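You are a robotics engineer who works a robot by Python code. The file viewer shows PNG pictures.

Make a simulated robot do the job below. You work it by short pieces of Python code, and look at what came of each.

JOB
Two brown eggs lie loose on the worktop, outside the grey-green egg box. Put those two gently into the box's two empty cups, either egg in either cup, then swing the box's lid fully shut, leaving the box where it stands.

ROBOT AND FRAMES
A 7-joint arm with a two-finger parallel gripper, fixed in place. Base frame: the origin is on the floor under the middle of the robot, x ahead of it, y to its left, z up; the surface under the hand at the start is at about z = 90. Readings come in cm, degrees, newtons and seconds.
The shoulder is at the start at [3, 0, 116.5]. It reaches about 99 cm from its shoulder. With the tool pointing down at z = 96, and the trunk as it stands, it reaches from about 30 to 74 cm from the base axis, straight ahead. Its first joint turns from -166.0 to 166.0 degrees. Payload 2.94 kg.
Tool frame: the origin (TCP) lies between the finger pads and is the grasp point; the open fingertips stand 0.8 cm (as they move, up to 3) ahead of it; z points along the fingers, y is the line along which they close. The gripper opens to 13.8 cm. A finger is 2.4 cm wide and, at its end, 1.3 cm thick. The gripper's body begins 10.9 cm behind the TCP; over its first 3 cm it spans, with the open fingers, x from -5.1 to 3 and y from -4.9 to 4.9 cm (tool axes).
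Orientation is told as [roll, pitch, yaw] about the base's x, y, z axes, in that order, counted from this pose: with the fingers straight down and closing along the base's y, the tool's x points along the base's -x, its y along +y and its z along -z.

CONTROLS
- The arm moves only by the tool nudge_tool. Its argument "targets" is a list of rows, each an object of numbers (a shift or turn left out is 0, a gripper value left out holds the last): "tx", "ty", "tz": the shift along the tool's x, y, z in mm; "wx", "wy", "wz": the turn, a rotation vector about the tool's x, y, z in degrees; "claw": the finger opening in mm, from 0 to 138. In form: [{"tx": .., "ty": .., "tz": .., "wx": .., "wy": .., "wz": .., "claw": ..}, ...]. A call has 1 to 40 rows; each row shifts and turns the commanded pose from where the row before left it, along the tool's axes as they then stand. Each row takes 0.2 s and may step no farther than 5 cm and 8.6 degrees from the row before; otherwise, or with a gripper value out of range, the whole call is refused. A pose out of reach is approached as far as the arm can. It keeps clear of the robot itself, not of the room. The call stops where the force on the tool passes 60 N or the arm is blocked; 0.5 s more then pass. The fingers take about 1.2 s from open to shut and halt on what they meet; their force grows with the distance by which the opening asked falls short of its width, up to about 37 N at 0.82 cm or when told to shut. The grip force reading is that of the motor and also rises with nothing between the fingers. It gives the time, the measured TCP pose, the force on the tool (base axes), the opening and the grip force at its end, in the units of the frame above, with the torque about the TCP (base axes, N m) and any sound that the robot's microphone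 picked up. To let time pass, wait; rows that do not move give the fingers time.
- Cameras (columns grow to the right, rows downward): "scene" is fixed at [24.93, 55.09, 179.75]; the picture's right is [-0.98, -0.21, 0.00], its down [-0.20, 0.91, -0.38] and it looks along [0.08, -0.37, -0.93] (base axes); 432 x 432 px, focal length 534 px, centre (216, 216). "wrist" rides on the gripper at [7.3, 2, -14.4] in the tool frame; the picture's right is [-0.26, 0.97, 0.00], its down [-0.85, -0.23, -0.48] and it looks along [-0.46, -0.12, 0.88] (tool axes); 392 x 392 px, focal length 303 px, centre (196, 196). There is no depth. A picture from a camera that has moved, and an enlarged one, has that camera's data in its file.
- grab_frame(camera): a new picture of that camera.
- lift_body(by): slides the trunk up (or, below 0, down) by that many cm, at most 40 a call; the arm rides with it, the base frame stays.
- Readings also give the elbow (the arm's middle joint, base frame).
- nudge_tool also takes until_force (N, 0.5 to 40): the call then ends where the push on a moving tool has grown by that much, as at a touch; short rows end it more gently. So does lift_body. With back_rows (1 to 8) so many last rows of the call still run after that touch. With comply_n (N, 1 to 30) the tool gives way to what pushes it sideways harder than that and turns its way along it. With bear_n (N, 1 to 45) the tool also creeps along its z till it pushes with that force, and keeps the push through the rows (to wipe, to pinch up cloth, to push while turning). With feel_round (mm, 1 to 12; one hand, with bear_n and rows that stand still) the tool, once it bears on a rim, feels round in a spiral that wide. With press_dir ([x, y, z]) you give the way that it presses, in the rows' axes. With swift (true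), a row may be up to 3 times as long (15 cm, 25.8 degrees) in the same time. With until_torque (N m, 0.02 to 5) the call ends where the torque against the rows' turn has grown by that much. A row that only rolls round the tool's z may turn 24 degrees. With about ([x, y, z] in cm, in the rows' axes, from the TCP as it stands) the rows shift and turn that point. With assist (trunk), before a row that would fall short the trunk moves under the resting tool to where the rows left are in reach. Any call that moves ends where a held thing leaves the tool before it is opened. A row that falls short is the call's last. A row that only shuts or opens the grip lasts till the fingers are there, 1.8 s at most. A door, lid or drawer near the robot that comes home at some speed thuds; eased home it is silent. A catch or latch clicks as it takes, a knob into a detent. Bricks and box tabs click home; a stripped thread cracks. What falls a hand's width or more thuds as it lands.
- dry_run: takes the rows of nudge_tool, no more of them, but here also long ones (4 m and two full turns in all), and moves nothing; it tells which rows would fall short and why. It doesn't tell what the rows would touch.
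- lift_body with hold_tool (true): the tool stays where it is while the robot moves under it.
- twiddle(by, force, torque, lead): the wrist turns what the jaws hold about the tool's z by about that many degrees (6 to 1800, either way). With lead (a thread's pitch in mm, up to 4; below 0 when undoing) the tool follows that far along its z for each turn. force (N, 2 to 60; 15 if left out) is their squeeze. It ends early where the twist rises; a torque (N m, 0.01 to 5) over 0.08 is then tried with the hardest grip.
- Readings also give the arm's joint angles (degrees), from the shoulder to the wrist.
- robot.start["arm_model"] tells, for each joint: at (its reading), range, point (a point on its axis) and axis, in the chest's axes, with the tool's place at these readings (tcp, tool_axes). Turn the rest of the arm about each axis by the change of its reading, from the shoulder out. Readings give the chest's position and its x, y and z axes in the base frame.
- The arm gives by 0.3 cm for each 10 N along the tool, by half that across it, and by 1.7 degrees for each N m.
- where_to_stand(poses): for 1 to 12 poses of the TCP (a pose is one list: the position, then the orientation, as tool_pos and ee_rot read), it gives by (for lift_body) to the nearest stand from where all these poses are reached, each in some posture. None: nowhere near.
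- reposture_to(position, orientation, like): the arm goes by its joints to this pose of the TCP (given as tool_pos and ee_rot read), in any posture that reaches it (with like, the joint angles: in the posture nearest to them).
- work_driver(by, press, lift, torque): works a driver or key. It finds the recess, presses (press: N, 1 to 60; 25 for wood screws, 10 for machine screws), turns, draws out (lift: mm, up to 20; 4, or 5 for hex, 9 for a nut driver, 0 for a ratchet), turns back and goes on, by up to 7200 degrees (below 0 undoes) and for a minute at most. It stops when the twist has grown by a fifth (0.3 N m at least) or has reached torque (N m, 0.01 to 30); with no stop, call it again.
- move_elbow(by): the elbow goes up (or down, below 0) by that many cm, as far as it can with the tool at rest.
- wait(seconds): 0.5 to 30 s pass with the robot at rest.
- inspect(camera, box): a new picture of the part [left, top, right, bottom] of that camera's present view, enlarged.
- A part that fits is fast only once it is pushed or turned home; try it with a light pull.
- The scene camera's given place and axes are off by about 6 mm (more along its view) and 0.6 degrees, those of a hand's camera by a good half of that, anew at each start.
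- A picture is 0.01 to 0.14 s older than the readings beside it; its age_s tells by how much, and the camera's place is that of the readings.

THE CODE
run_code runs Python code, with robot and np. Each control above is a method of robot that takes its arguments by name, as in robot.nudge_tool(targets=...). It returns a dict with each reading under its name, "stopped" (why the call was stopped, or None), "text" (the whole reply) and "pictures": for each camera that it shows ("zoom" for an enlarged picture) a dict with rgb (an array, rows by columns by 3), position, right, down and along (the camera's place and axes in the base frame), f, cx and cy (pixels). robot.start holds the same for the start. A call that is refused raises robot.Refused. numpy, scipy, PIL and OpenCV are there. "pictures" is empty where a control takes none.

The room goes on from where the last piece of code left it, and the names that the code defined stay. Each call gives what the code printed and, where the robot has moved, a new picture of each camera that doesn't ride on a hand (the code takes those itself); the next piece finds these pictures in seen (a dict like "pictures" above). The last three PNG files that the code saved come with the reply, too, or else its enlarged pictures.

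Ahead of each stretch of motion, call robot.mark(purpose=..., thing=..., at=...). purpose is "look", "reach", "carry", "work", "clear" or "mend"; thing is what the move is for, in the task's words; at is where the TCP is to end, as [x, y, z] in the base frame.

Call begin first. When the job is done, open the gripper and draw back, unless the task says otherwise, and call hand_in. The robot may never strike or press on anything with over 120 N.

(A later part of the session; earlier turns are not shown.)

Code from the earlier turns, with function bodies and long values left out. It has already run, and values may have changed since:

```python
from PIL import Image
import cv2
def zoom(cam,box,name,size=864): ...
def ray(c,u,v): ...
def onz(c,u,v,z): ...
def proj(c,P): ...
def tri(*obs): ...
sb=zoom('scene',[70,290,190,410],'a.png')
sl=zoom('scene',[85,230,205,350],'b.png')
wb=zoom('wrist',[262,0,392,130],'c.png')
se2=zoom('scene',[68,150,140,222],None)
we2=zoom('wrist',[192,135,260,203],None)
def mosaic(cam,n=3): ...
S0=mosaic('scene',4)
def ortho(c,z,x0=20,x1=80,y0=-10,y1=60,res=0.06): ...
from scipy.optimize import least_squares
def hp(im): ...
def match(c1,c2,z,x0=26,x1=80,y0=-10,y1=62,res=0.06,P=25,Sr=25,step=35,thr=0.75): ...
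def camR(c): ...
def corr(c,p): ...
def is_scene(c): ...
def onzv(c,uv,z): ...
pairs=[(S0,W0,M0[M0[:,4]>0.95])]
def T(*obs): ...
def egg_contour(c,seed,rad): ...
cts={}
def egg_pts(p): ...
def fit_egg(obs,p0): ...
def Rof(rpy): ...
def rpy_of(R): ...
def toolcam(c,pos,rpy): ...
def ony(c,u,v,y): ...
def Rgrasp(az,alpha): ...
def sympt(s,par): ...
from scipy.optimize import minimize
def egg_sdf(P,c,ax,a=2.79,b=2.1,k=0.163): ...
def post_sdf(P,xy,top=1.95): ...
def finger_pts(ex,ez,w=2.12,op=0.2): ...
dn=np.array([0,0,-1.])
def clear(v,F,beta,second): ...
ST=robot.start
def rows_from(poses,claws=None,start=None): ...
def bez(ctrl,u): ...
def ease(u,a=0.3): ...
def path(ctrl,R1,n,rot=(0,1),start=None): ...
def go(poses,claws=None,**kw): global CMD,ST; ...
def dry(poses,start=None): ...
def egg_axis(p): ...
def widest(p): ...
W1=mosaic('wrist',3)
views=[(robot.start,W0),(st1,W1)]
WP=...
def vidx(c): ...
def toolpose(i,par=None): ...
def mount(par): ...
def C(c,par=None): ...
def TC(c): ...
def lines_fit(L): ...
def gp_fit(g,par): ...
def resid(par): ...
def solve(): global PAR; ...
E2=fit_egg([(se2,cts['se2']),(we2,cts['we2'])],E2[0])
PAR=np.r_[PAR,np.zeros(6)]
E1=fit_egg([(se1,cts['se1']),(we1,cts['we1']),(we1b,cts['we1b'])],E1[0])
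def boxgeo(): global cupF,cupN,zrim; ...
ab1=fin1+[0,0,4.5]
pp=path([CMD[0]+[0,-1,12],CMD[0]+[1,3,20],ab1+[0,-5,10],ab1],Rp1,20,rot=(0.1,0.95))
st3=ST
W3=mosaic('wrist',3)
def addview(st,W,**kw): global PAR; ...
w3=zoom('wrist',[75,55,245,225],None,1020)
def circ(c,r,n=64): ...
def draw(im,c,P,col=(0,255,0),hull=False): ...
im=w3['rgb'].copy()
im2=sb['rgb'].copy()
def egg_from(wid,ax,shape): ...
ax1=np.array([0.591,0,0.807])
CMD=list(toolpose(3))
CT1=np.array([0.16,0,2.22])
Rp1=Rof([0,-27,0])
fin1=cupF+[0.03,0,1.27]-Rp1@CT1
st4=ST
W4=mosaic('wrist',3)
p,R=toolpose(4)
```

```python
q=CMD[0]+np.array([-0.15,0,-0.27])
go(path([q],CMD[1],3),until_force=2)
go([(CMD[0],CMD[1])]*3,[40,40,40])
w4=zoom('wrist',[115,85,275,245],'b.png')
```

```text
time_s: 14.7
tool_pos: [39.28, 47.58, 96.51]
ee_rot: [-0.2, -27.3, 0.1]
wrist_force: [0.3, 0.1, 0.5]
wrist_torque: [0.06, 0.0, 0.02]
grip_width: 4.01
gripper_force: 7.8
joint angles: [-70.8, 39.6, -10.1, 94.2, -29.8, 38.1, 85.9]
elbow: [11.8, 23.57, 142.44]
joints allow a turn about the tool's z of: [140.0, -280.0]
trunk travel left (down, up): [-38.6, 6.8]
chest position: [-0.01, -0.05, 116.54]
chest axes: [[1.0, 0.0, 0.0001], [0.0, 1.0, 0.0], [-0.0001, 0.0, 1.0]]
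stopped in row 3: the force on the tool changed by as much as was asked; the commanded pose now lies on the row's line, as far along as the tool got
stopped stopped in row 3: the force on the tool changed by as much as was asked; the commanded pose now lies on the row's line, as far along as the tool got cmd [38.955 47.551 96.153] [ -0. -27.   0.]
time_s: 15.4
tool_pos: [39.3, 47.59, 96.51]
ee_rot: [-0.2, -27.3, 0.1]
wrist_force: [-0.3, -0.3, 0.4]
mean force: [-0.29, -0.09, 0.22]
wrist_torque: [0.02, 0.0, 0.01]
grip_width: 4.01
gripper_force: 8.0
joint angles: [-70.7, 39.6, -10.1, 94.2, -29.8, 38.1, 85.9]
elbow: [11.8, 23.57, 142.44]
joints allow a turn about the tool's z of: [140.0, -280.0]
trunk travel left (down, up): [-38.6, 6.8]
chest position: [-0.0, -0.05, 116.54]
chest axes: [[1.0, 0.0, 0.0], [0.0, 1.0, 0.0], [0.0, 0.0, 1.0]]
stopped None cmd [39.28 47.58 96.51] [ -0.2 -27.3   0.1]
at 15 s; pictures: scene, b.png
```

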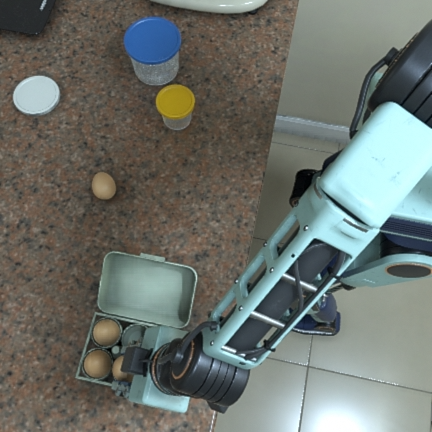

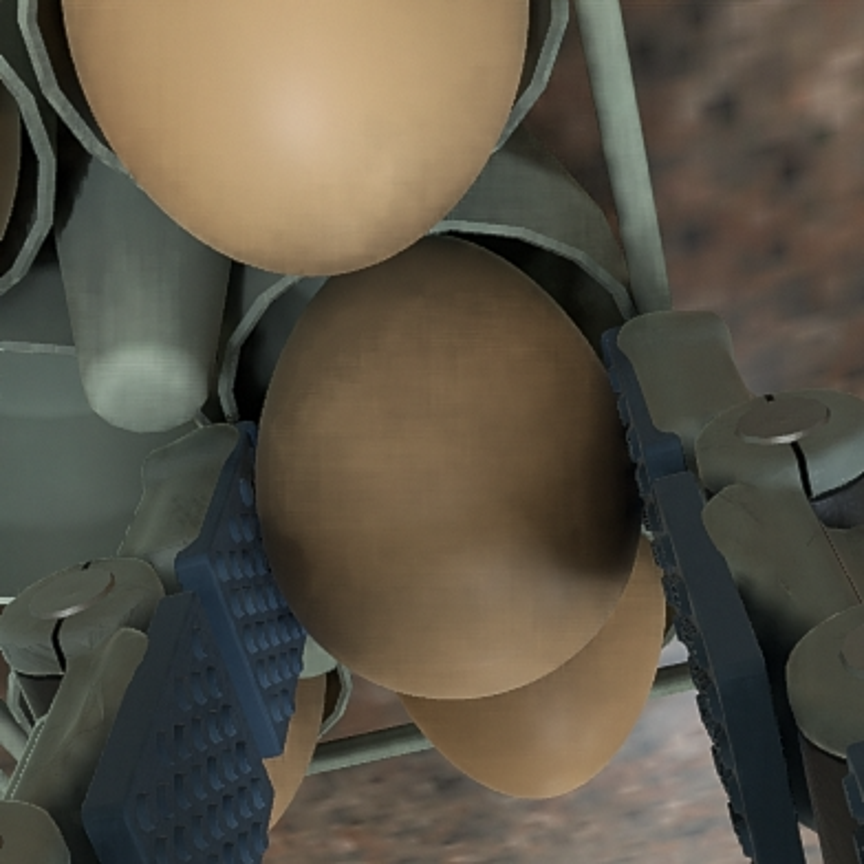

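```python
robot.mark(purpose='clear',thing='near brown egg',at=[float(v) for v in CMD[0]])
go([(CMD[0],CMD[1])]*3,[41,41,41])
w4=zoom('wrist',[115,85,275,245],'b.png')
```

```text
time_s: 16.2
tool_pos: [39.31, 47.6, 96.51]
ee_rot: [-0.2, -27.3, 0.1]
wrist_force: [-0.3, 0.4, 0.1]
mean force: [0.19, 0.02, 0.03]
wrist_torque: [0.0, -0.03, -0.03]
grip_width: 4.2
gripper_force: 0.5
joint angles: [-70.7, 39.6, -10.1, 94.2, -29.8, 38.0, 85.9]
elbow: [11.8, 23.57, 142.44]
joints allow a turn about the tool's z of: [140.0, -280.0]
trunk travel left (down, up): [-38.6, 6.8]
chest position: [-0.0, -0.05, 116.54]
chest axes: [[1.0, 0.0, 0.0], [0.0, 1.0, 0.0], [0.0, 0.0, 1.0]]
stopped None cmd [39.28 47.58 96.51] [ -0.2 -27.3   0.1]
at 16 s; pictures: scene, b.png
```

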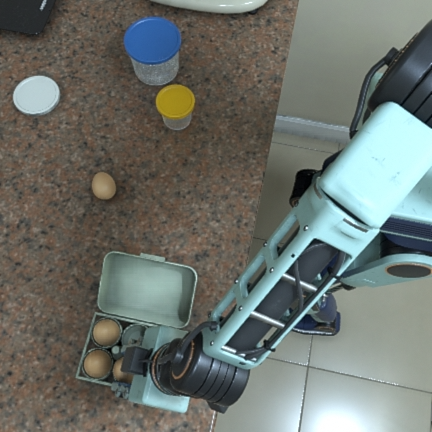

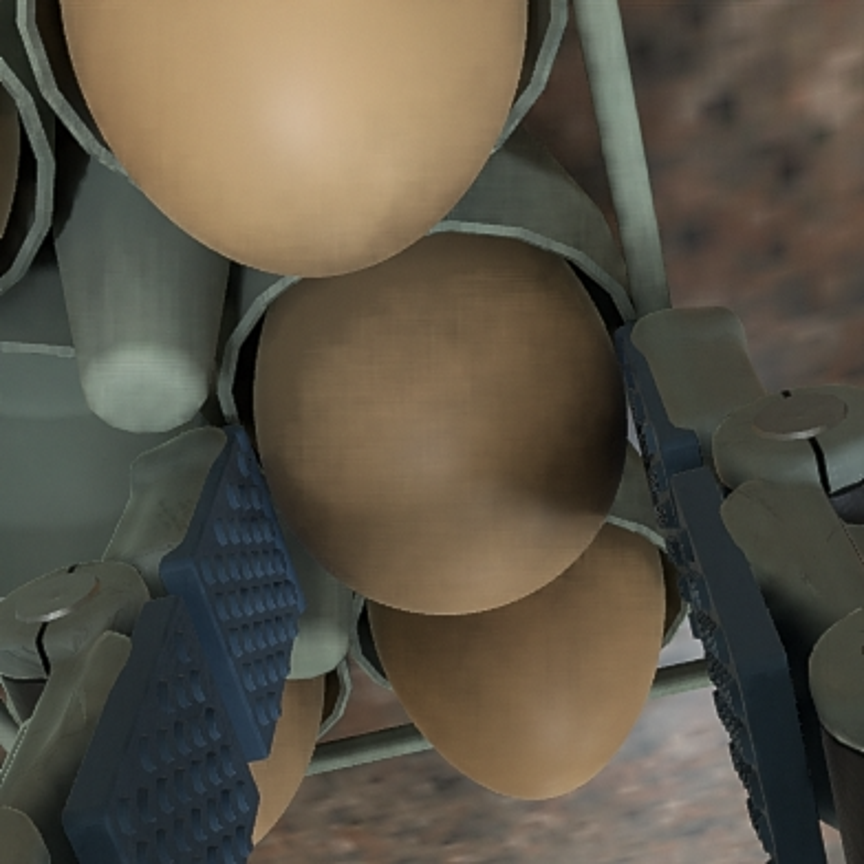

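```python
E2=fit_egg([(se2,cts['se2']),(we2,cts['we2'])],E2[0]);print(E2)
# lid model: hinge line along x
tabf=T((sl,402,167),(wb,293,602))[0];print(tabf)
def boxpts(lo,hi,st=0.5):
    ax=[np.linspace(a,b,max(2,int((b-a)/st)+1)) for a,b in zip(lo,hi)]
    G=np.stack(np.meshgrid(*ax,indexing='ij'),-1);m=np.ones(G.shape[:3],bool);m[1:-1,1:-1,1:-1]=False
    return G[m]
HY,HZ=39.75,93.3
def lid2w(P,th):   # P: (x, u along lid from hinge, h height of lid), th opening angle
    t=np.radians(th);P=np.atleast_2d(P)
    return np.stack([P[:,0],HY+P[:,1]*np.cos(t)-P[:,2]*np.sin(t),HZ+P[:,1]*np.sin(t)+P[:,2]*np.cos(t)],1)
LID=lid2w(boxpts([32.1,0,0],[47.8,11,4]),151)
BODY=np.vstack([boxpts([-5.1,-4.9,-19],[3,4.9,-10.9]),boxpts([-5,-5,-30],[5,5,-19]),boxpts([3,-.5,-19],[10,4.5,-13]),boxpts([-1.4,2,-11],[1.4,5.3,3]),boxpts([-1.4,-5.3,-11],[1.4,-2,3]),boxpts([-8.5,-2,-20],[-4,2,-15])])
from scipy.spatial import cKDTree
kd=cKDTree(LID)
CT=np.array([0.25,0,2.4])
for al in(42,46,50):
    R=Rgrasp(E2[0][3],al);g=widest(E2[0])-R@CT;d=kd.query(g+BODY@R.T)[0];print(al,d.min(),BODY[d.argmin()])
Rg2=Rgrasp(E2[0][3],47);g2=widest(E2[0])-Rg2@CT;pre2=g2-1.5*Rg2[:,2]+[0,0,3.5]
pp=path([CMD[0]+[-1,0,12],CMD[0]+[2,-2,20],pre2+[-2,6,14],pre2],Rg2,28,rot=(0.14,0.97))
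for p,R in pp: 
    B=p+BODY@R.T;print(p,R[:,2],'lid %.1f zmin %.1f'%(kd.query(B)[0].min(),B[:,2].min()))
dry(pp+[(g2,Rg2)])
```

```text
(array([ 53.366,  16.901,  91.849, -57.294,  -6.936,   2.758,   2.09 ,   0.16 ]), np.float64(0.3428682501931348))
[41.96 30.06 98.5 ]
42 0.10935626363738644 [ -5.1    -0.258 -12.925]
46 0.10592168007018357 [ -5.1    -2.321 -11.406]
50 0.8546738981657537 [ -5.1    -2.321 -11.406]
[39.268 47.58  96.656] [ 0.459 -0.003 -0.889] lid 2.5 zmin 93.3
[39.235 47.578 97.089] [ 0.459 -0.003 -0.889] lid 2.6 zmin 93.8
[39.189 47.57  97.803] [ 0.459 -0.003 -0.889] lid 2.8 zmin 94.5
[39.143 47.545 98.782] [ 0.459 -0.003 -0.889] lid 3.3 zmin 95.5
[ 39.117  47.485 100.002] [ 0.455 -0.004 -0.89 ] lid 4.2 zmin 96.6
[ 39.135  47.36  101.429] [ 0.447 -0.009 -0.895] lid 5.4 zmin 98.0
[ 39.227  47.128 103.016] [ 0.433 -0.017 -0.901] lid 6.8 zmin 99.4
[ 39.429  46.727 104.701] [ 0.414 -0.029 -0.91 ] lid 8.2 zmin 100.9
[ 39.771  46.096 106.371] [ 0.391 -0.047 -0.919] lid 9.6 zmin 102.4
[ 40.235  45.245 107.825] [ 0.364 -0.071 -0.929] lid 10.7 zmin 103.6
[ 40.814  44.167 109.03 ] [ 0.335 -0.103 -0.936] lid 11.5 zmin 104.6
[ 41.497  42.863 109.97 ] [ 0.309 -0.141 -0.941] lid 12.1 zmin 105.4
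[ 42.273  41.336 110.631] [ 0.286 -0.182 -0.941] lid 12.3 zmin 105.9
[ 43.13   39.603 111.001] [ 0.268 -0.225 -0.937] lid 12.1 zmin 106.3
[ 44.051  37.682 111.072] [ 0.255 -0.269 -0.928] lid 10.9 zmin 106.3
[ 45.02   35.605 110.835] [ 0.248 -0.314 -0.916] lid 9.4 zmin 105.9
[ 46.017  33.408 110.284] [ 0.247 -0.358 -0.901] lid 7.8 zmin 105.4
[ 47.019  31.136 109.415] [ 0.25  -0.4   -0.881] lid 6.2 zmin 104.6
[ 48.004  28.842 108.225] [ 0.26  -0.44  -0.859] lid 5.1 zmin 103.5
[ 48.936  26.606 106.729] [ 0.275 -0.477 -0.835] lid 5.7 zmin 102.2
[ 49.717  24.678 105.112] [ 0.293 -0.509 -0.809] lid 6.9 zmin 100.9
[ 50.331  23.115 103.505] [ 0.313 -0.532 -0.787] lid 7.6 zmin 99.6
[ 50.794  21.902 101.999] [ 0.331 -0.549 -0.768] lid 7.7 zmin 98.3
[ 51.127  21.001 100.667] [ 0.346 -0.561 -0.752] lid 6.8 zmin 97.2
[51.354 20.368 99.57 ] [ 0.358 -0.568 -0.741] lid 5.6 zmin 96.3
[51.497 19.956 98.754] [ 0.365 -0.572 -0.734] lid 4.7 zmin 95.6
[51.575 19.726 98.252] [ 0.368 -0.574 -0.731] lid 4.1 zmin 95.1
[51.6   19.652 98.083] [ 0.368 -0.574 -0.731] lid 4.0 zmin 94.9
max step 47.09481273665005 8.220982199320195
every row is in reach
at 16 s; pictures: scene
```

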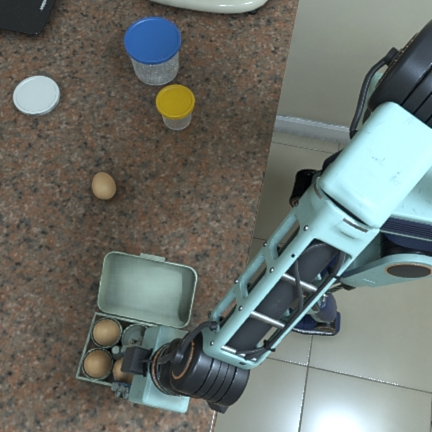

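```python
def rrect(x0,x1,u0,u1,r,h,n=8):
    P=[]
    for cx_,cu,a0 in((x1-r,u1-r,0),(x0+r,u1-r,90),(x0+r,u0+r,180),(x1-r,u0+r,270)):
        for a in np.radians(np.linspace(a0,a0+90,n)):P.append((cx_+r*np.cos(a),cu+r*np.sin(a),h))
    return np.array(P)
# rim points picked in the pictures
rimobs=[(sl,[(300,168),(700,249),(806,340),(778,520),(752,650),(690,706),(500,672),(250,618),(130,587),(90,520),(112,365),(137,215),(205,154),(780,278)]),
        (wb,[(400,10),(330,38),(287,130),(298,330),(338,770),(385,839),(500,785),(620,725),(666,640),(666,300),(664,50)]),
        (W1,[(915,44),(1000,43),(1090,44),(896,60),(960,127)])]
def seg_d(uv,poly):
    a=poly;b=np.roll(poly,-1,0);d=b-a
    t=np.clip(((uv[:,None]-a)*d).sum(-1)/(d*d).sum(-1),0,1)
    return np.linalg.norm(uv[:,None]-a-t[...,None]*d,axis=-1).min(1)
def lidres(v):
    global HY,HZ
    HY,HZ=v[:2];P=lid2w(rrect(v[3],v[4],0,v[5],v[6],0),v[2])
    return np.concatenate([seg_d(np.array(u,float),proj(C(c),P)) for c,u in rimobs])
sv=least_squares(lidres,[39.6,93.3,150,32.2,47.7,10.4,1.8],loss='soft_l1');LV=sv.x;lidres(LV);print(LV,np.round(sv.fun,1))
ims=[]
for c in (wb,W1,W3):
    im=c['rgb'].copy()
    draw(im,C(c),lid2w(rrect(LV[3],LV[4],0,LV[5],LV[6],0),LV[2]))
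    draw(im,C(c),lid2w(rrect(LV[3]+.3,LV[4]-.3,.3,LV[5]-.3,LV[6],3.8),LV[2]),(255,0,0))
    ims.append(im)
Image.fromarray(ims[0]).save('a.png');Image.fromarray(ims[1][:600,700:]).resize((952,1200)).save('b.png');Image.fromarray(ims[2][:900,:600]).save('c.png')
```

```text
[ 39.616  93.482 150.162  32.32   47.621  10.4     1.914] [0.2 0.2 1.1 1.8 0.7 0.9 0.  0.8 0.2 0.  0.3 0.3 0.7 1.6 0.9 0.7 1.6 0.6 0.2 0.8 1.5 0.5 1.5 0.2 0.5 0.4 0.8 0.  0.2 4.6]
at 16 s; pictures: a.png, b.png, c.png
```

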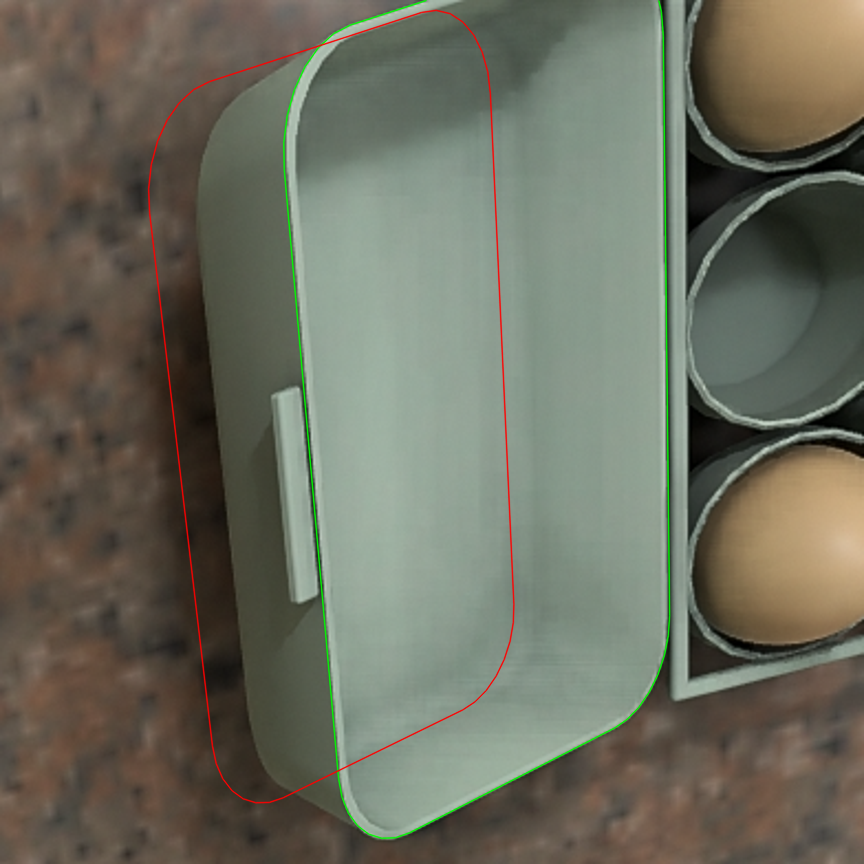

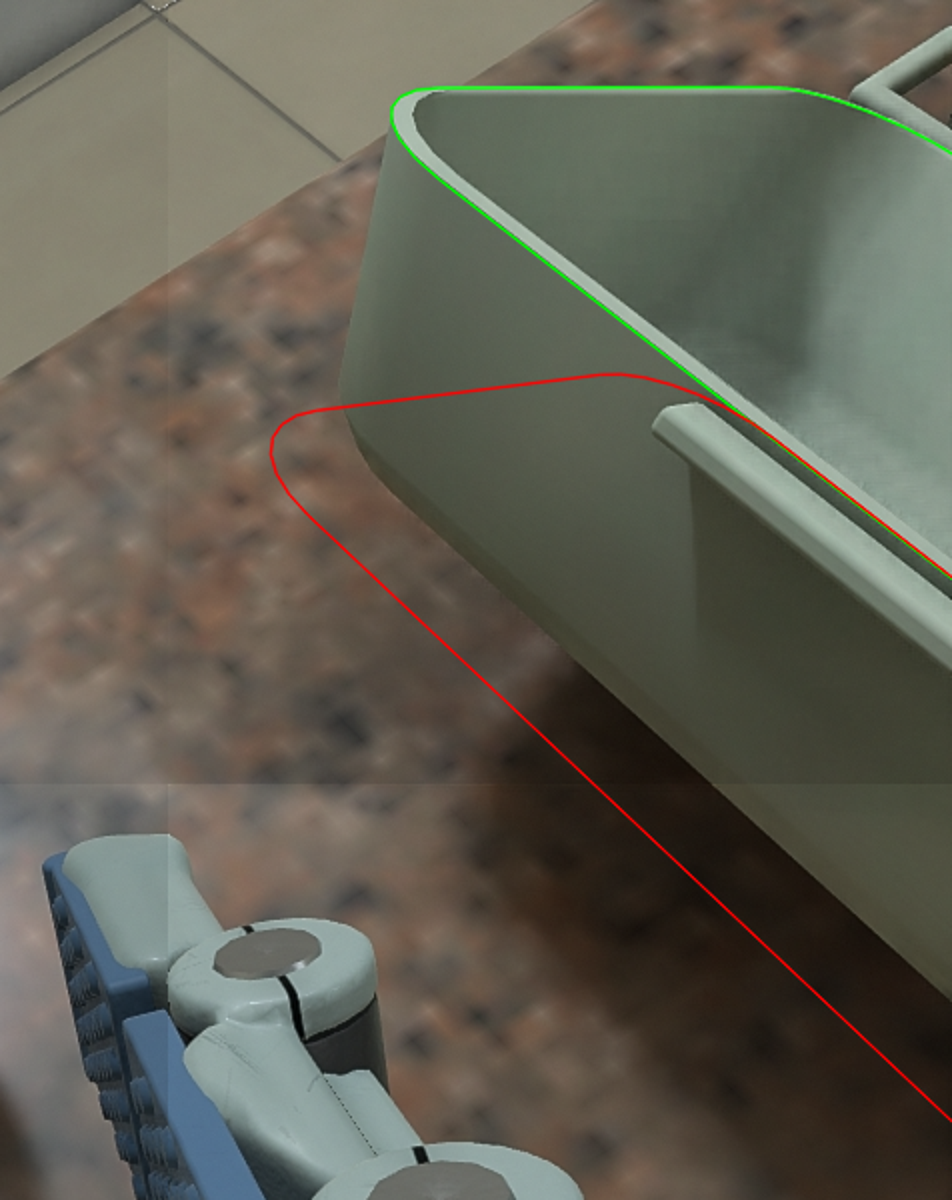

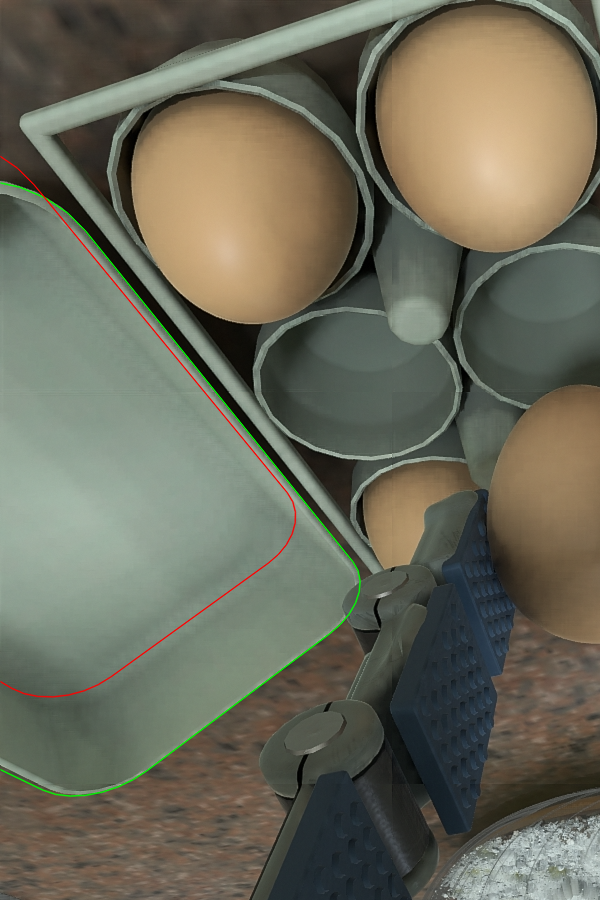

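```python
LID=lid2w(boxpts([32.3,0,0],[47.65,10.4,3.4]),150.2);kd=cKDTree(LID)
Rg2=Rgrasp(E2[0][3],51);g2=widest(E2[0])-Rg2@CT;pre2=g2-1.5*Rg2[:,2]+[0,0,3.5]
cl=kd.query(g2+BODY@Rg2.T)[0].min();print('clear at grasp',cl)
pp=path([CMD[0]+[-1,0,14],CMD[0]+[2,-2,19],pre2+[-1,5,13],pre2],Rg2,28,rot=(0.14,0.97))
assert cl>1.0 and min(kd.query(p+BODY@R.T)[0].min() for p,R in pp)>2
robot.mark(purpose='reach',thing='far brown egg',at=[float(v) for v in g2])
go(pp,[None,None,45,49,53,57]+[None]*22)
st5=ST;W5=mosaic('wrist',3)
Image.fromarray(W5['rgb']).save('a.png')
addview(st5,W5,x0=35,x1=76,y0=-5,y1=35);solve();boxgeo()
sb2=zoom('scene',[70,290,190,410],'b.png')
```

```text
clear at grasp 1.3792324878473008
time_s: 22.3
tool_pos: [51.63, 19.4, 98.18]
ee_rot: [0.2, 39.0, 122.6]
wrist_force: [-1.5, -0.7, -1.0]
wrist_torque: [0.0, 0.0, 0.03]
grip_width: 5.66
gripper_force: 0.1
joint angles: [-36.4, 39.2, 5.9, 97.4, -49.6, 62.1, -49.9]
elbow: [23.03, 15.37, 142.11]
joints allow a turn about the tool's z of: [300.0, -130.0]
trunk travel left (down, up): [-38.6, 6.8]
chest position: [-0.0, -0.05, 116.54]
chest axes: [[1.0, 0.0, 0.0], [0.0, 1.0, 0.0], [0.0, 0.0, 1.0]]
stopped None cmd [51.704 19.489 98.274] [  0.     39.    122.706]
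166 [ 0.042 -0.124]
[ 0.027 -0.708  0.43   0.488  0.421  0.258 -0.067 -0.102  0.09  -0.16  -0.382 -0.092 89.914] 
sd [0.084 0.059 0.129 0.031 0.048 0.063 0.019 0.036 0.058 0.049 0.045 0.064 0.056] 
 [[ 0.073 -0.026 -0.027  0.006 -0.052  0.053]
 [-0.041  0.031  0.012  0.019 -0.028  0.008]
 [-0.013 -0.053 -0.057  0.023  0.043 -0.089]
 [-0.008 -0.077 -0.018  0.005 -0.015  0.056]
 [-0.023  0.023  0.015 -0.027  0.041 -0.054]
 [-0.066  0.076  0.036  0.071 -0.11   0.12 ]] cost 103.89240829481882
cups [39.966 42.628 93.114] [39.99  47.548 93.114]
at 22 s; pictures: scene, a.png, b.png
```

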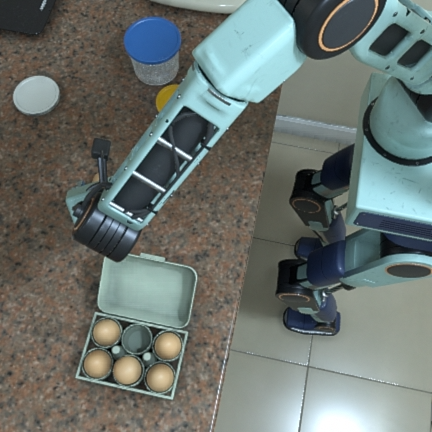

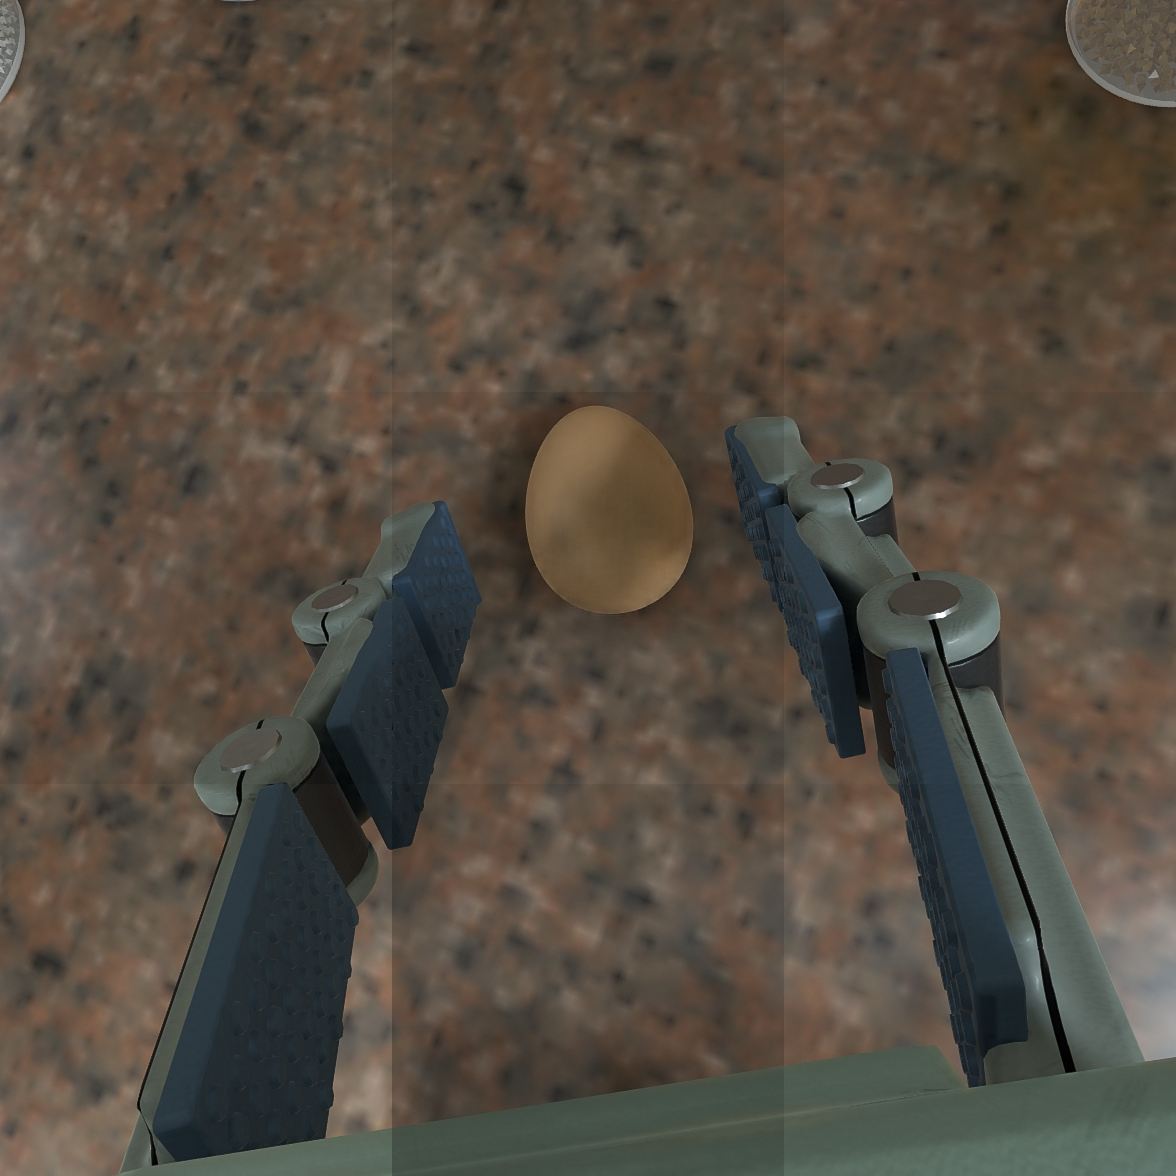

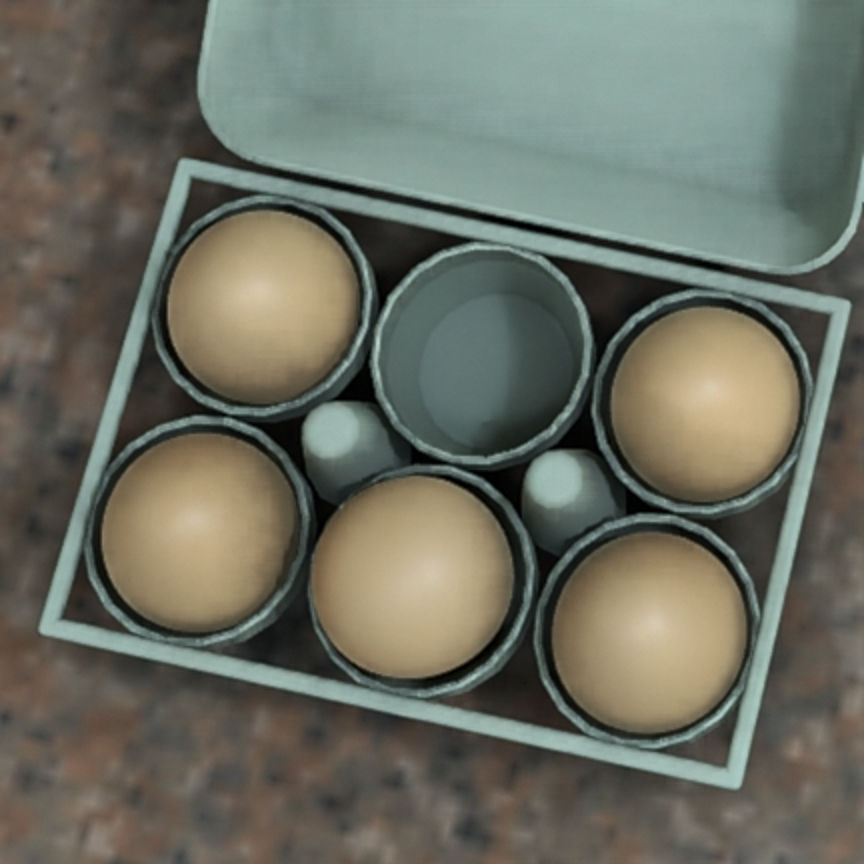

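```python
we2b=zoom('wrist',[158,125,248,215],None);cts['we2b']=egg_contour(we2b,(432,440),262)
E2=fit_egg([(se2,cts['se2']),(we2,cts['we2']),(we2b,cts['we2b'])],E2[0]);print(E2)
e1w=onz(C(sb2),413,578,zrim+0.25)-cupN;print('placed egg widest rel cupN',e1w)
def finger_pts(ex,ez,w=2.0,op=0.12):
    xs=np.linspace(-1.2,1.2,13)-(1.2-ex);ys=np.linspace(w,w+1.33+op,8);zs=ez-np.linspace(0,3.5,15)
    return np.array([(x,s*y,z) for i,x in enumerate(xs) for j,y in enumerate(ys) for k,z in enumerate(zs) for s in(1,-1) if i in(0,12) or j==7 or k==0])
def box2(y,z,y0,y1,top):
    a=np.maximum(y0-y,y-y1);b=z-top
    return np.where((a>0)&(b>0),np.hypot(a,b),np.maximum(a,b))
def clear(v,F,beta):
    R=Rof(v[3:]);P=v[:3]+F@R.T
    ax=R@np.array([np.sin(np.radians(beta)),0,np.cos(np.radians(beta))])
    o=[box2(P[:,1],P[:,2],-2.85,9,0).min(),box2(P[:,1],P[:,2],-2.85,-2.4,0.2).min(),box2(P[:,1],P[:,2],-3.25,-3,0.45).min(),post_sdf(P,(2.5,2.45),1.37).min(),post_sdf(P,(-2.45,2.45),1.37).min(),
       egg_sdf(P,np.array([-5.03,0,-.15]),-dn).min(),egg_sdf(P,np.array([5.03,0,-.15]),-dn).min(),egg_sdf(P,e1w+0.43*dn,dn).min()]
    ph=np.linspace(0,2*np.pi,24,endpoint=False)
    W=np.concatenate([np.stack([(2.28+0.145*h)*np.cos(ph),(2.28+0.145*h)*np.sin(ph),h+0*ph],1) for h in(0,-.5,-1,-1.5)])
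    return np.array(o),egg_sdf(W,v[:3]+0.42*ax,ax).min(),np.degrees(np.arccos(-ax[2]))
def best(ex,ez,beta,u0,tmax=20):
    F=finger_pts(ex,ez)
    def con(u):
        o,c,t=clear(np.r_[u[:3],u[3:]*20],F,beta);return np.r_[o-0.08,c-0.05,(tmax-t)/20]
    r=minimize(lambda u:u[2],u0,bounds=[(-1,1),(-1,1),(.3,3),(-2.5,2.5),(-3,0),(-6,6)],constraints=dict(type='ineq',fun=con),method='SLSQP',options=dict(maxiter=60,eps=1e-3))
    v=np.r_[r.x[:3],r.x[3:]*20];print(ex,ez,v,'drop %.2f'%(v[2]-0.27),clear(v,F,beta));return v
for ex in(0.6,0.85,1.2):
    best(ex,0.55,44,[0,0,2,.5,-1.5,0]);best(ex,0.55,44,[0,0,2,.5,-2,1]);best(ex,0.55,44,[0,0,2.5,0,-1.5,4.5])
```

```text
(array([ 53.401,  16.888,  91.806, -57.564,  -5.956,   2.746,   2.082,   0.156]), np.float64(0.6321933674471154))
placed egg widest rel cupN [0.204 4.944 0.25 ]
0.6 0.55 [  0.056  -0.394   1.403   1.804 -50.73   17.796] drop 1.13 (array([0.538, 0.338, 0.08 , 1.529, 0.076, 1.19 , 2.029, 0.08 ]), np.float64(0.05001300112787277), np.float64(6.839485884945544))
0.6 0.55 [ -0.018  -0.394   1.426   2.19  -42.056  18.911] drop 1.16 (array([0.542, 0.342, 0.08 , 1.38 , 0.08 , 1.574, 1.806, 0.08 ]), np.float64(0.050000145244952776), np.float64(2.518383549337779))
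0.6 0.55 [ -0.187  -0.346   1.244  -4.879 -54.36  120.   ] drop 0.97 (array([0.266, 0.451, 0.628, 0.08 , 1.974, 0.08 , 0.08 , 1.592]), np.float64(0.05000071024857666), np.float64(10.833142205173067))
0.85 0.55 [  0.221  -0.471   1.597   4.756 -25.384  10.873] drop 1.33 (array([0.557, 0.357, 0.08 , 0.842, 0.564, 2.394, 1.774, 0.08 ]), np.float64(0.049989041391495626), np.float64(19.013283996215268))
0.85 0.55 [  0.13   -0.428   1.553   1.641 -38.506  18.081] drop 1.28 (array([0.539, 0.339, 0.08 , 1.263, 0.08 , 1.689, 1.828, 0.08 ]), np.float64(0.04997891783332564), np.float64(5.630307631049226))
0.85 0.55 [ -0.284  -0.3     1.372  -3.761 -52.115 120.   ] drop 1.10 (array([0.225, 0.345, 0.529, 0.08 , 2.006, 0.08 , 0.08 , 1.494]), np.float64(0.05000001080145955), np.float64(8.492115227180175))
1.2 0.55 [  0.247  -0.494   1.663   3.367 -24.191   9.367] drop 1.39 (array([0.552, 0.352, 0.08 , 0.921, 0.35 , 2.165, 2.09 , 0.08 ]), np.float64(0.04993375330654759), np.float64(19.99999898138393))
1.2 0.55 [  0.248  -0.494   1.663   3.367 -24.191   9.36 ] drop 1.39 (array([0.552, 0.352, 0.08 , 0.921, 0.351, 2.165, 2.09 , 0.08 ]), np.float64(0.04999989496289725), np.float64(19.999973506453486))
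1.2 0.55 [  -0.158   -0.631    1.556   -8.694  -25.292 -113.371] drop 1.29 (array([0.08 , 0.365, 0.421, 2.017, 0.08 , 0.08 , 0.08 , 1.914]), np.float64(0.049999999806540796), np.float64(19.999999998948425))
at 22 s; pictures: 165_zoom.png
```

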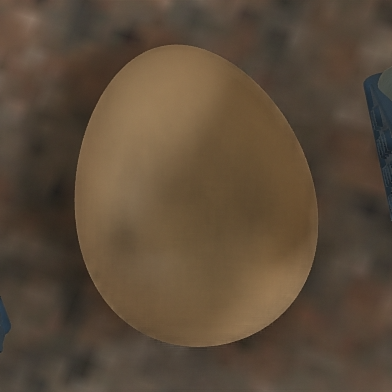

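```python
CMD=list(toolpose(5))
CT=np.array([0.42,0,2.4])
Rg2=Rgrasp(E2[0][3],51);g2=widest(E2[0])-Rg2@CT
robot.mark(purpose='reach',thing='far brown egg',at=[float(v) for v in g2])
go(path([g2+[0,0,2.5],g2],Rg2,6))
st6=ST;W6=mosaic('wrist',3);addview(st6,W6,x0=35,x1=76,y0=-5,y1=35);solve()
E2=fit_egg([(se2,cts['se2']),(we2,cts['we2']),(we2b,cts['we2b'])],E2[0]);print(E2)
p,R=toolpose(6);print('egg widest in tool',R.T@(widest(E2[0])-p),R.T@egg_axis(E2[0]))
im=W6['rgb'].copy();draw(im,C(W6),egg_pts(E2[0]),hull=True);Image.fromarray(im).save('a.png')
```

```text
time_s: 23.9
tool_pos: [52.35, 18.7, 93.55]
ee_rot: [0.1, 39.1, 122.7]
wrist_force: [0.5, 0.2, -0.8]
wrist_torque: [0.01, 0.0, -0.03]
grip_width: 5.66
gripper_force: 0.1
joint angles: [-36.3, 44.5, 4.5, 97.1, -52.0, 57.8, -46.5]
elbow: [24.98, 16.57, 140.17]
joints allow a turn about the tool's z of: [300.0, -130.0]
trunk travel left (down, up): [-38.6, 6.8]
chest position: [0.01, -0.05, 116.54]
chest axes: [[1.0, 0.0, -0.0001], [0.0, 1.0, 0.0], [0.0001, 0.0, 1.0]]
stopped None cmd [52.187 18.799 93.452] [  0.     39.    122.436]
92 [ 0.007 -0.063]
[ 0.041 -0.705  0.443  0.49   0.419  0.26  -0.071 -0.113  0.089 -0.167 -0.382 -0.085 89.917] 
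sd [0.08  0.057 0.124 0.03  0.045 0.061 0.017 0.031 0.056 0.046 0.042 0.063 0.054] 
 [[ 0.07  -0.026 -0.028  0.003 -0.047  0.057]
 [-0.047  0.028  0.008  0.023 -0.03   0.01 ]
 [-0.018 -0.056 -0.061  0.026  0.043 -0.085]
 [-0.01  -0.082 -0.015  0.002 -0.016  0.056]
 [-0.023  0.018  0.018 -0.031  0.039 -0.056]
 [-0.085  0.08   0.034  0.065 -0.11   0.124]
 [-0.003  0.052 -0.039  0.112 -0.022 -0.046]] cost 120.93657512048443
(array([ 53.386,  16.885,  91.809, -57.568,  -5.937,   2.746,   2.082,   0.156]), np.float64(0.6202246817782822))
egg widest in tool [0.281 0.129 2.361] [0.708 0.003 0.707]
at 24 s; pictures: scene, a.png
```

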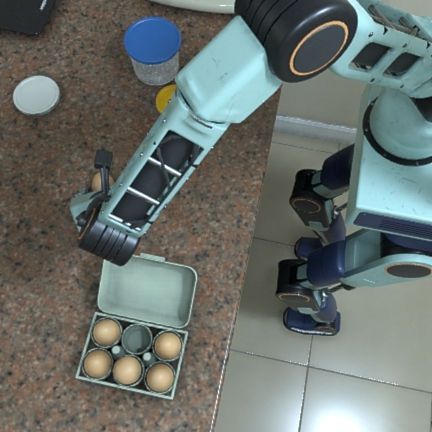

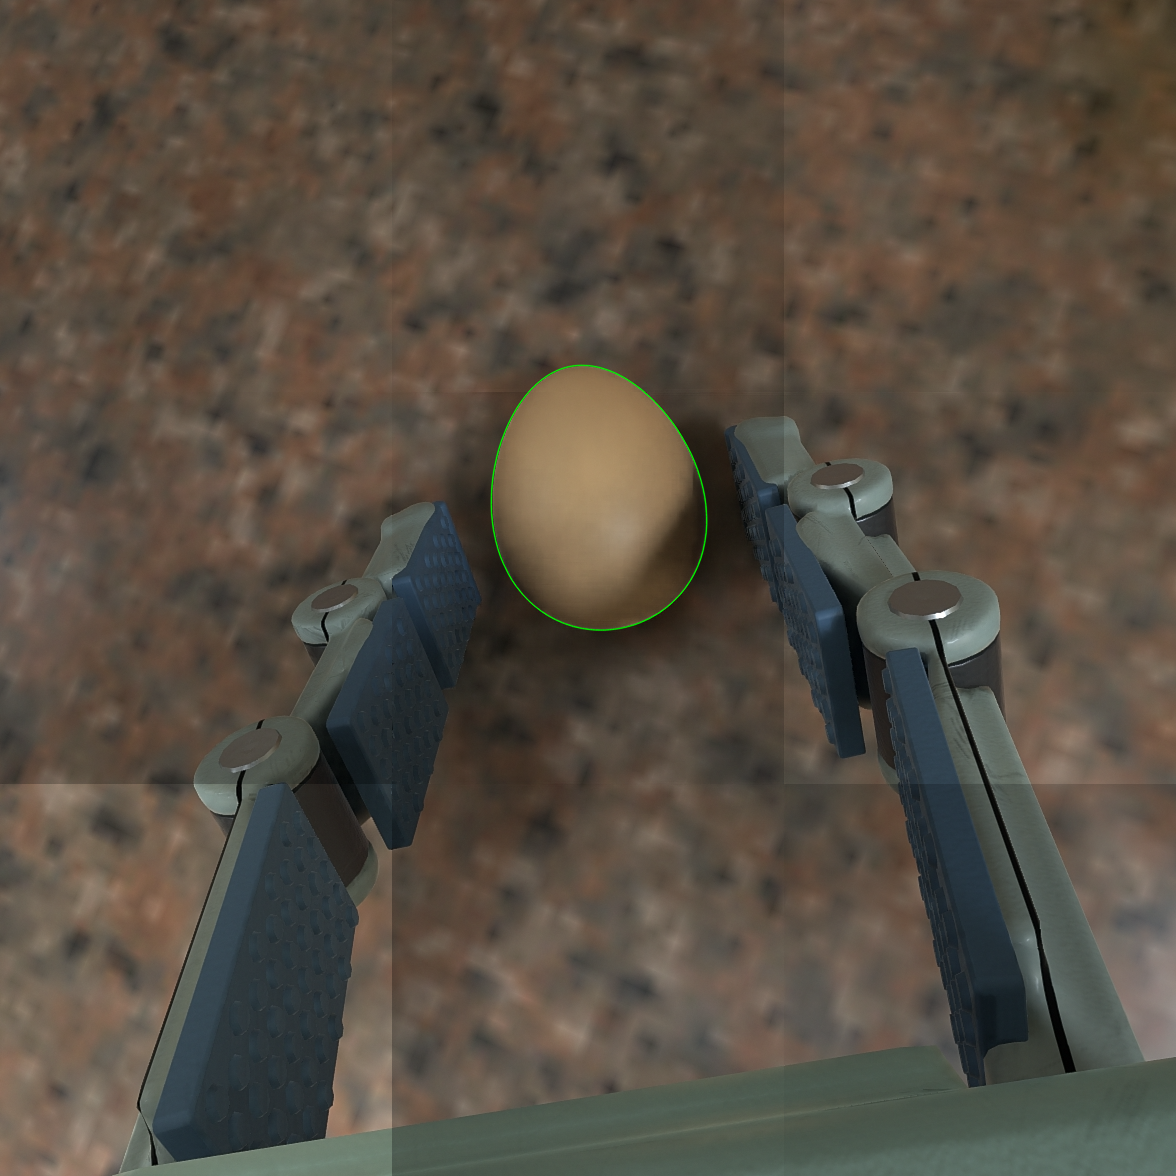

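```python
CMD=list(toolpose(6))
q=CMD[0]+CMD[1]@np.array([-0.14,0.13,-0.03])
go([(q,CMD[1])]*5,[51,46,41.5,37,37])
W7=mosaic('wrist',3)
ax2=np.array([0.7075,0,0.7067]);CT2=np.array([0.42,0,2.39])
im=W7['rgb'].copy();draw(im,TC(W7),egg_pts(egg_from(CT2,ax2,E2[0][5:])),hull=True);Image.fromarray(im[300:750,350:800]).resize((900,900)).save('a.png')
v2=best(0.75,0.6,45,[0,0,2,.5,-2,.7])
```

```text
time_s: 25.6
tool_pos: [52.13, 18.93, 93.54]
ee_rot: [0.0, 39.1, 122.8]
wrist_force: [0.1, -0.1, -0.1]
mean force: [-0.06, -0.04, -0.15]
wrist_torque: [-0.02, -0.02, 0.05]
grip_width: 4.04
gripper_force: 8.2
joint angles: [-36.5, 44.3, 4.5, 97.6, -52.1, 57.7, -46.0]
elbow: [25.05, 16.76, 140.17]
joints allow a turn about the tool's z of: [300.0, -130.0]
trunk travel left (down, up): [-38.6, 6.8]
chest position: [-0.0, -0.05, 116.54]
chest axes: [[1.0, 0.0, 0.0], [0.0, 1.0, 0.0], [0.0, 0.0, 1.0]]
stopped None cmd [52.169 18.789 93.446] [ -0.001  39.018 122.59 ]
0.75 0.6 [  0.124  -0.423   1.54    1.822 -39.894  19.865] drop 1.27 (array([0.539, 0.34 , 0.08 , 1.281, 0.08 , 1.666, 1.7  , 0.08 ]), np.float64(0.0499985258890594), np.float64(5.279613833724109))
at 26 s; pictures: scene, a.png
```

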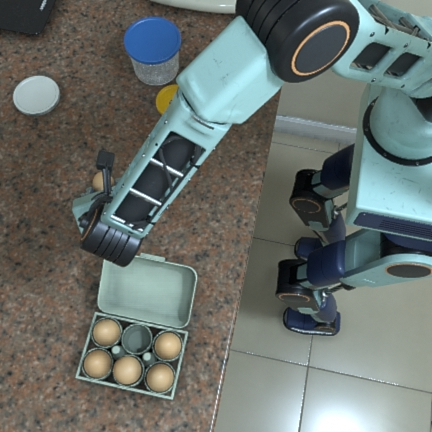

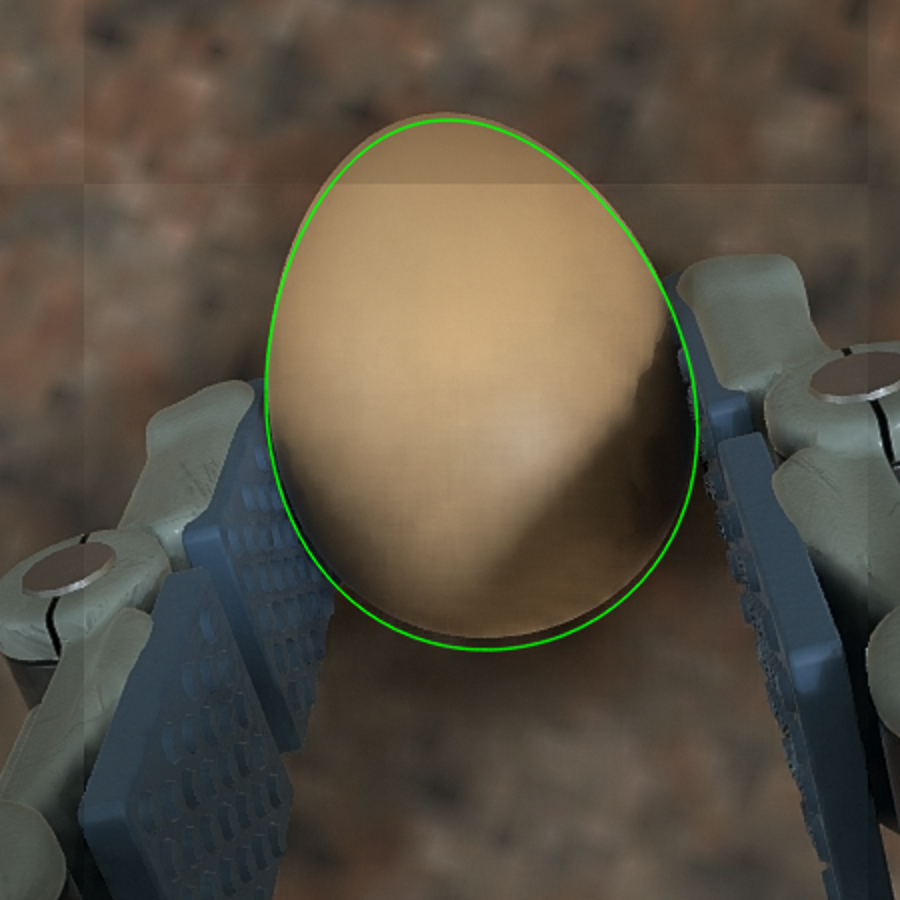

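```python
CT2=np.array([0.48,0,2.46])
v2=best(0.68,0.54,45,[0,0,2,.5,-2,.7])
Rp2=Rof([2,-39,17]);fin2=cupN+[0.1,-0.4,1.52]-Rp2@CT2;ab2=fin2+[0,0,4.5]
CMD=[CMD[0]+[-0.03,0.08,0.05],CMD[1]]
l0=[CMD[0]+[0,0,1.2],CMD[1]]
pp=path([l0[0]+[0,0,12],l0[0]+[-3,4,18],ab2+[2,-4,10],ab2],Rp2,29,rot=(0.05,0.96),start=l0)
print('min clear',[round(kd.query(p+BODY@R.T)[0].min(),1) for p,R in pp],[round(kd.query(p+R@CT2)[0],1) for p,R in pp])
dry([tuple(l0)]+pp+[(fin2,Rp2)])
robot.mark(purpose='carry',thing='far brown egg to the inner empty cup',at=[float(v) for v in fin2])
go(path([l0[0]],l0[1],3))
W7b=mosaic('wrist',3)
im=W7b['rgb'].copy();draw(im,TC(W7b),egg_pts(egg_from(CT2,ax2,E2[0][5:])),hull=True);Image.fromarray(im[300:750,350:800]).resize((900,900)).save('a.png')
```

```text
0.68 0.54 [  0.032  -0.399   1.461   2.077 -41.037  18.593] drop 1.19 (array([0.537, 0.339, 0.08 , 1.344, 0.08 , 1.609, 1.814, 0.08 ]), np.float64(0.050000267188748726), np.float64(4.2439762451031635))
min clear [np.float64(2.1), np.float64(2.4), np.float64(3.0), np.float64(4.0), np.float64(5.3), np.float64(6.9), np.float64(8.6), np.float64(10.2), np.float64(10.1), np.float64(9.6), np.float64(8.7), np.float64(7.6), np.float64(6.7), np.float64(6.1), np.float64(6.1), np.float64(6.1), np.float64(6.3), np.float64(7.0), np.float64(7.3), np.float64(6.9), np.float64(6.1), np.float64(5.6), np.float64(5.0), np.float64(4.4), np.float64(3.8), np.float64(3.4), np.float64(3.0), np.float64(2.7), np.float64(2.7)] [13.1, 13.1, 12.9, 12.8, 12.7, 12.6, 12.5, 12.4, 12.4, 12.1, 11.6, 11.0, 10.3, 9.7, 9.1, 8.6, 8.3, 8.1, 8.2, 8.4, 8.5, 8.3, 8.0, 7.6, 7.2, 6.8, 6.5, 6.3, 6.2]
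max step 45.00000000000001 6.710305682207288
every row is in reach
time_s: 26.6
tool_pos: [52.25, 18.72, 94.55]
ee_rot: [0.0, 39.1, 122.8]
wrist_force: [1.1, -0.2, -0.4]
wrist_torque: [0.04, 0.0, 0.02]
grip_width: 4.04
gripper_force: 8.5
joint angles: [-36.2, 43.1, 4.7, 97.6, -51.6, 58.4, -47.2]
elbow: [24.74, 16.47, 140.82]
joints allow a turn about the tool's z of: [300.0, -130.0]
trunk travel left (down, up): [-38.6, 6.8]
chest position: [-0.0, -0.06, 116.54]
chest axes: [[1.0, 0.0, 0.0], [0.0, 1.0, 0.0001], [0.0, -0.0001, 1.0]]
stopped None cmd [52.139 18.869 94.696] [ -0.001  39.018 122.59 ]
at 27 s; pictures: scene, a.png
```

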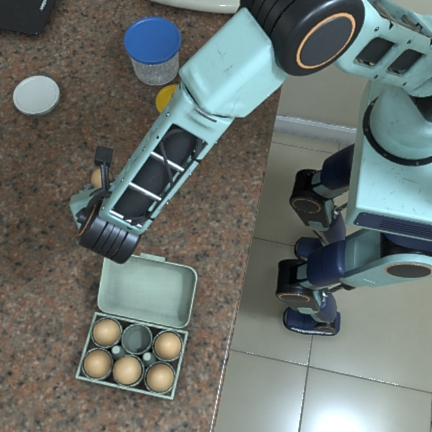

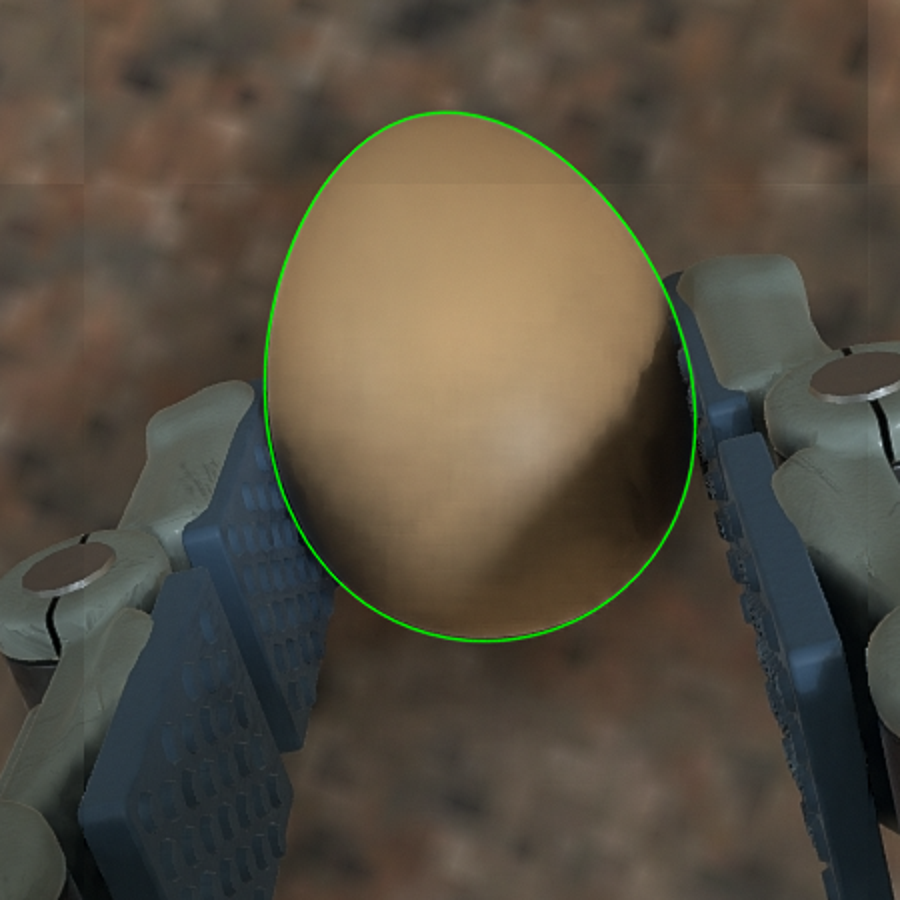

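```python
ab2=fin2+[0,0,3.8]
pp=path([CMD[0]+[0,0,12],CMD[0]+[-3,4,18],ab2+[2,-4,10.5],ab2],Rp2,25,rot=(0.05,0.96))
go(pp)
st8=ST;W8=mosaic('wrist',3);addview(st8,W8,x0=24,x1=70,y0=20,y1=64);solve();boxgeo()
im=W8['rgb'].copy();draw(im,TC(W8),egg_pts(egg_from(CT2,ax2,E2[0][5:])),hull=True)
draw(im,C(W8),circ(cupN,2.3));draw(im,C(W8),egg_pts(egg_from(cupN+e1w,dn,E1[0][5:])),(255,0,0),hull=True)
Image.fromarray(im).save('a.png')
s8=zoom('scene',[60,270,200,410],'b.png')
```

```text
time_s: 31.9
tool_pos: [38.83, 41.72, 100.71]
ee_rot: [1.9, -38.7, 17.3]
wrist_force: [0.2, 0.2, -0.4]
wrist_torque: [0.01, 0.0, 0.0]
grip_width: 4.04
gripper_force: 8.8
joint angles: [-78.8, 25.2, -20.9, 120.1, -70.1, 17.0, 109.1]
elbow: [7.51, 17.76, 147.75]
joints allow a turn about the tool's z of: [170.0, -290.0]
trunk travel left (down, up): [-38.6, 6.8]
chest position: [0.01, -0.04, 116.54]
chest axes: [[1.0, 0.0, -0.0001], [0.0, 1.0, -0.0001], [0.0001, 0.0001, 1.0]]
stopped None cmd [ 38.968  41.802 100.647] [  2. -39.  17.]
6 [0.025 0.19 ]
[ 0.066 -0.706  0.382  0.492  0.408  0.243 -0.073 -0.116  0.057 -0.169 -0.388 -0.099 89.938] 
sd [0.077 0.056 0.119 0.03  0.044 0.059 0.017 0.031 0.051 0.045 0.041 0.061 0.049] 
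 [[ 0.078 -0.02  -0.014  0.012 -0.052  0.066]
 [-0.057  0.035  0.006  0.025 -0.028  0.014]
 [-0.03  -0.049 -0.064  0.028  0.045 -0.083]
 [-0.003 -0.063 -0.003  0.014 -0.023  0.065]
 [-0.013  0.037  0.027 -0.022  0.033 -0.043]
 [-0.085  0.088  0.032  0.065 -0.109  0.129]
 [-0.001  0.06  -0.043  0.113 -0.021 -0.041]
 [ 0.03  -0.074 -0.041 -0.025 -0.064 -0.122]] cost 136.32203293475268
cups [39.941 42.637 93.138] [39.963 47.559 93.138]
at 32 s; pictures: scene, a.png, b.png
```

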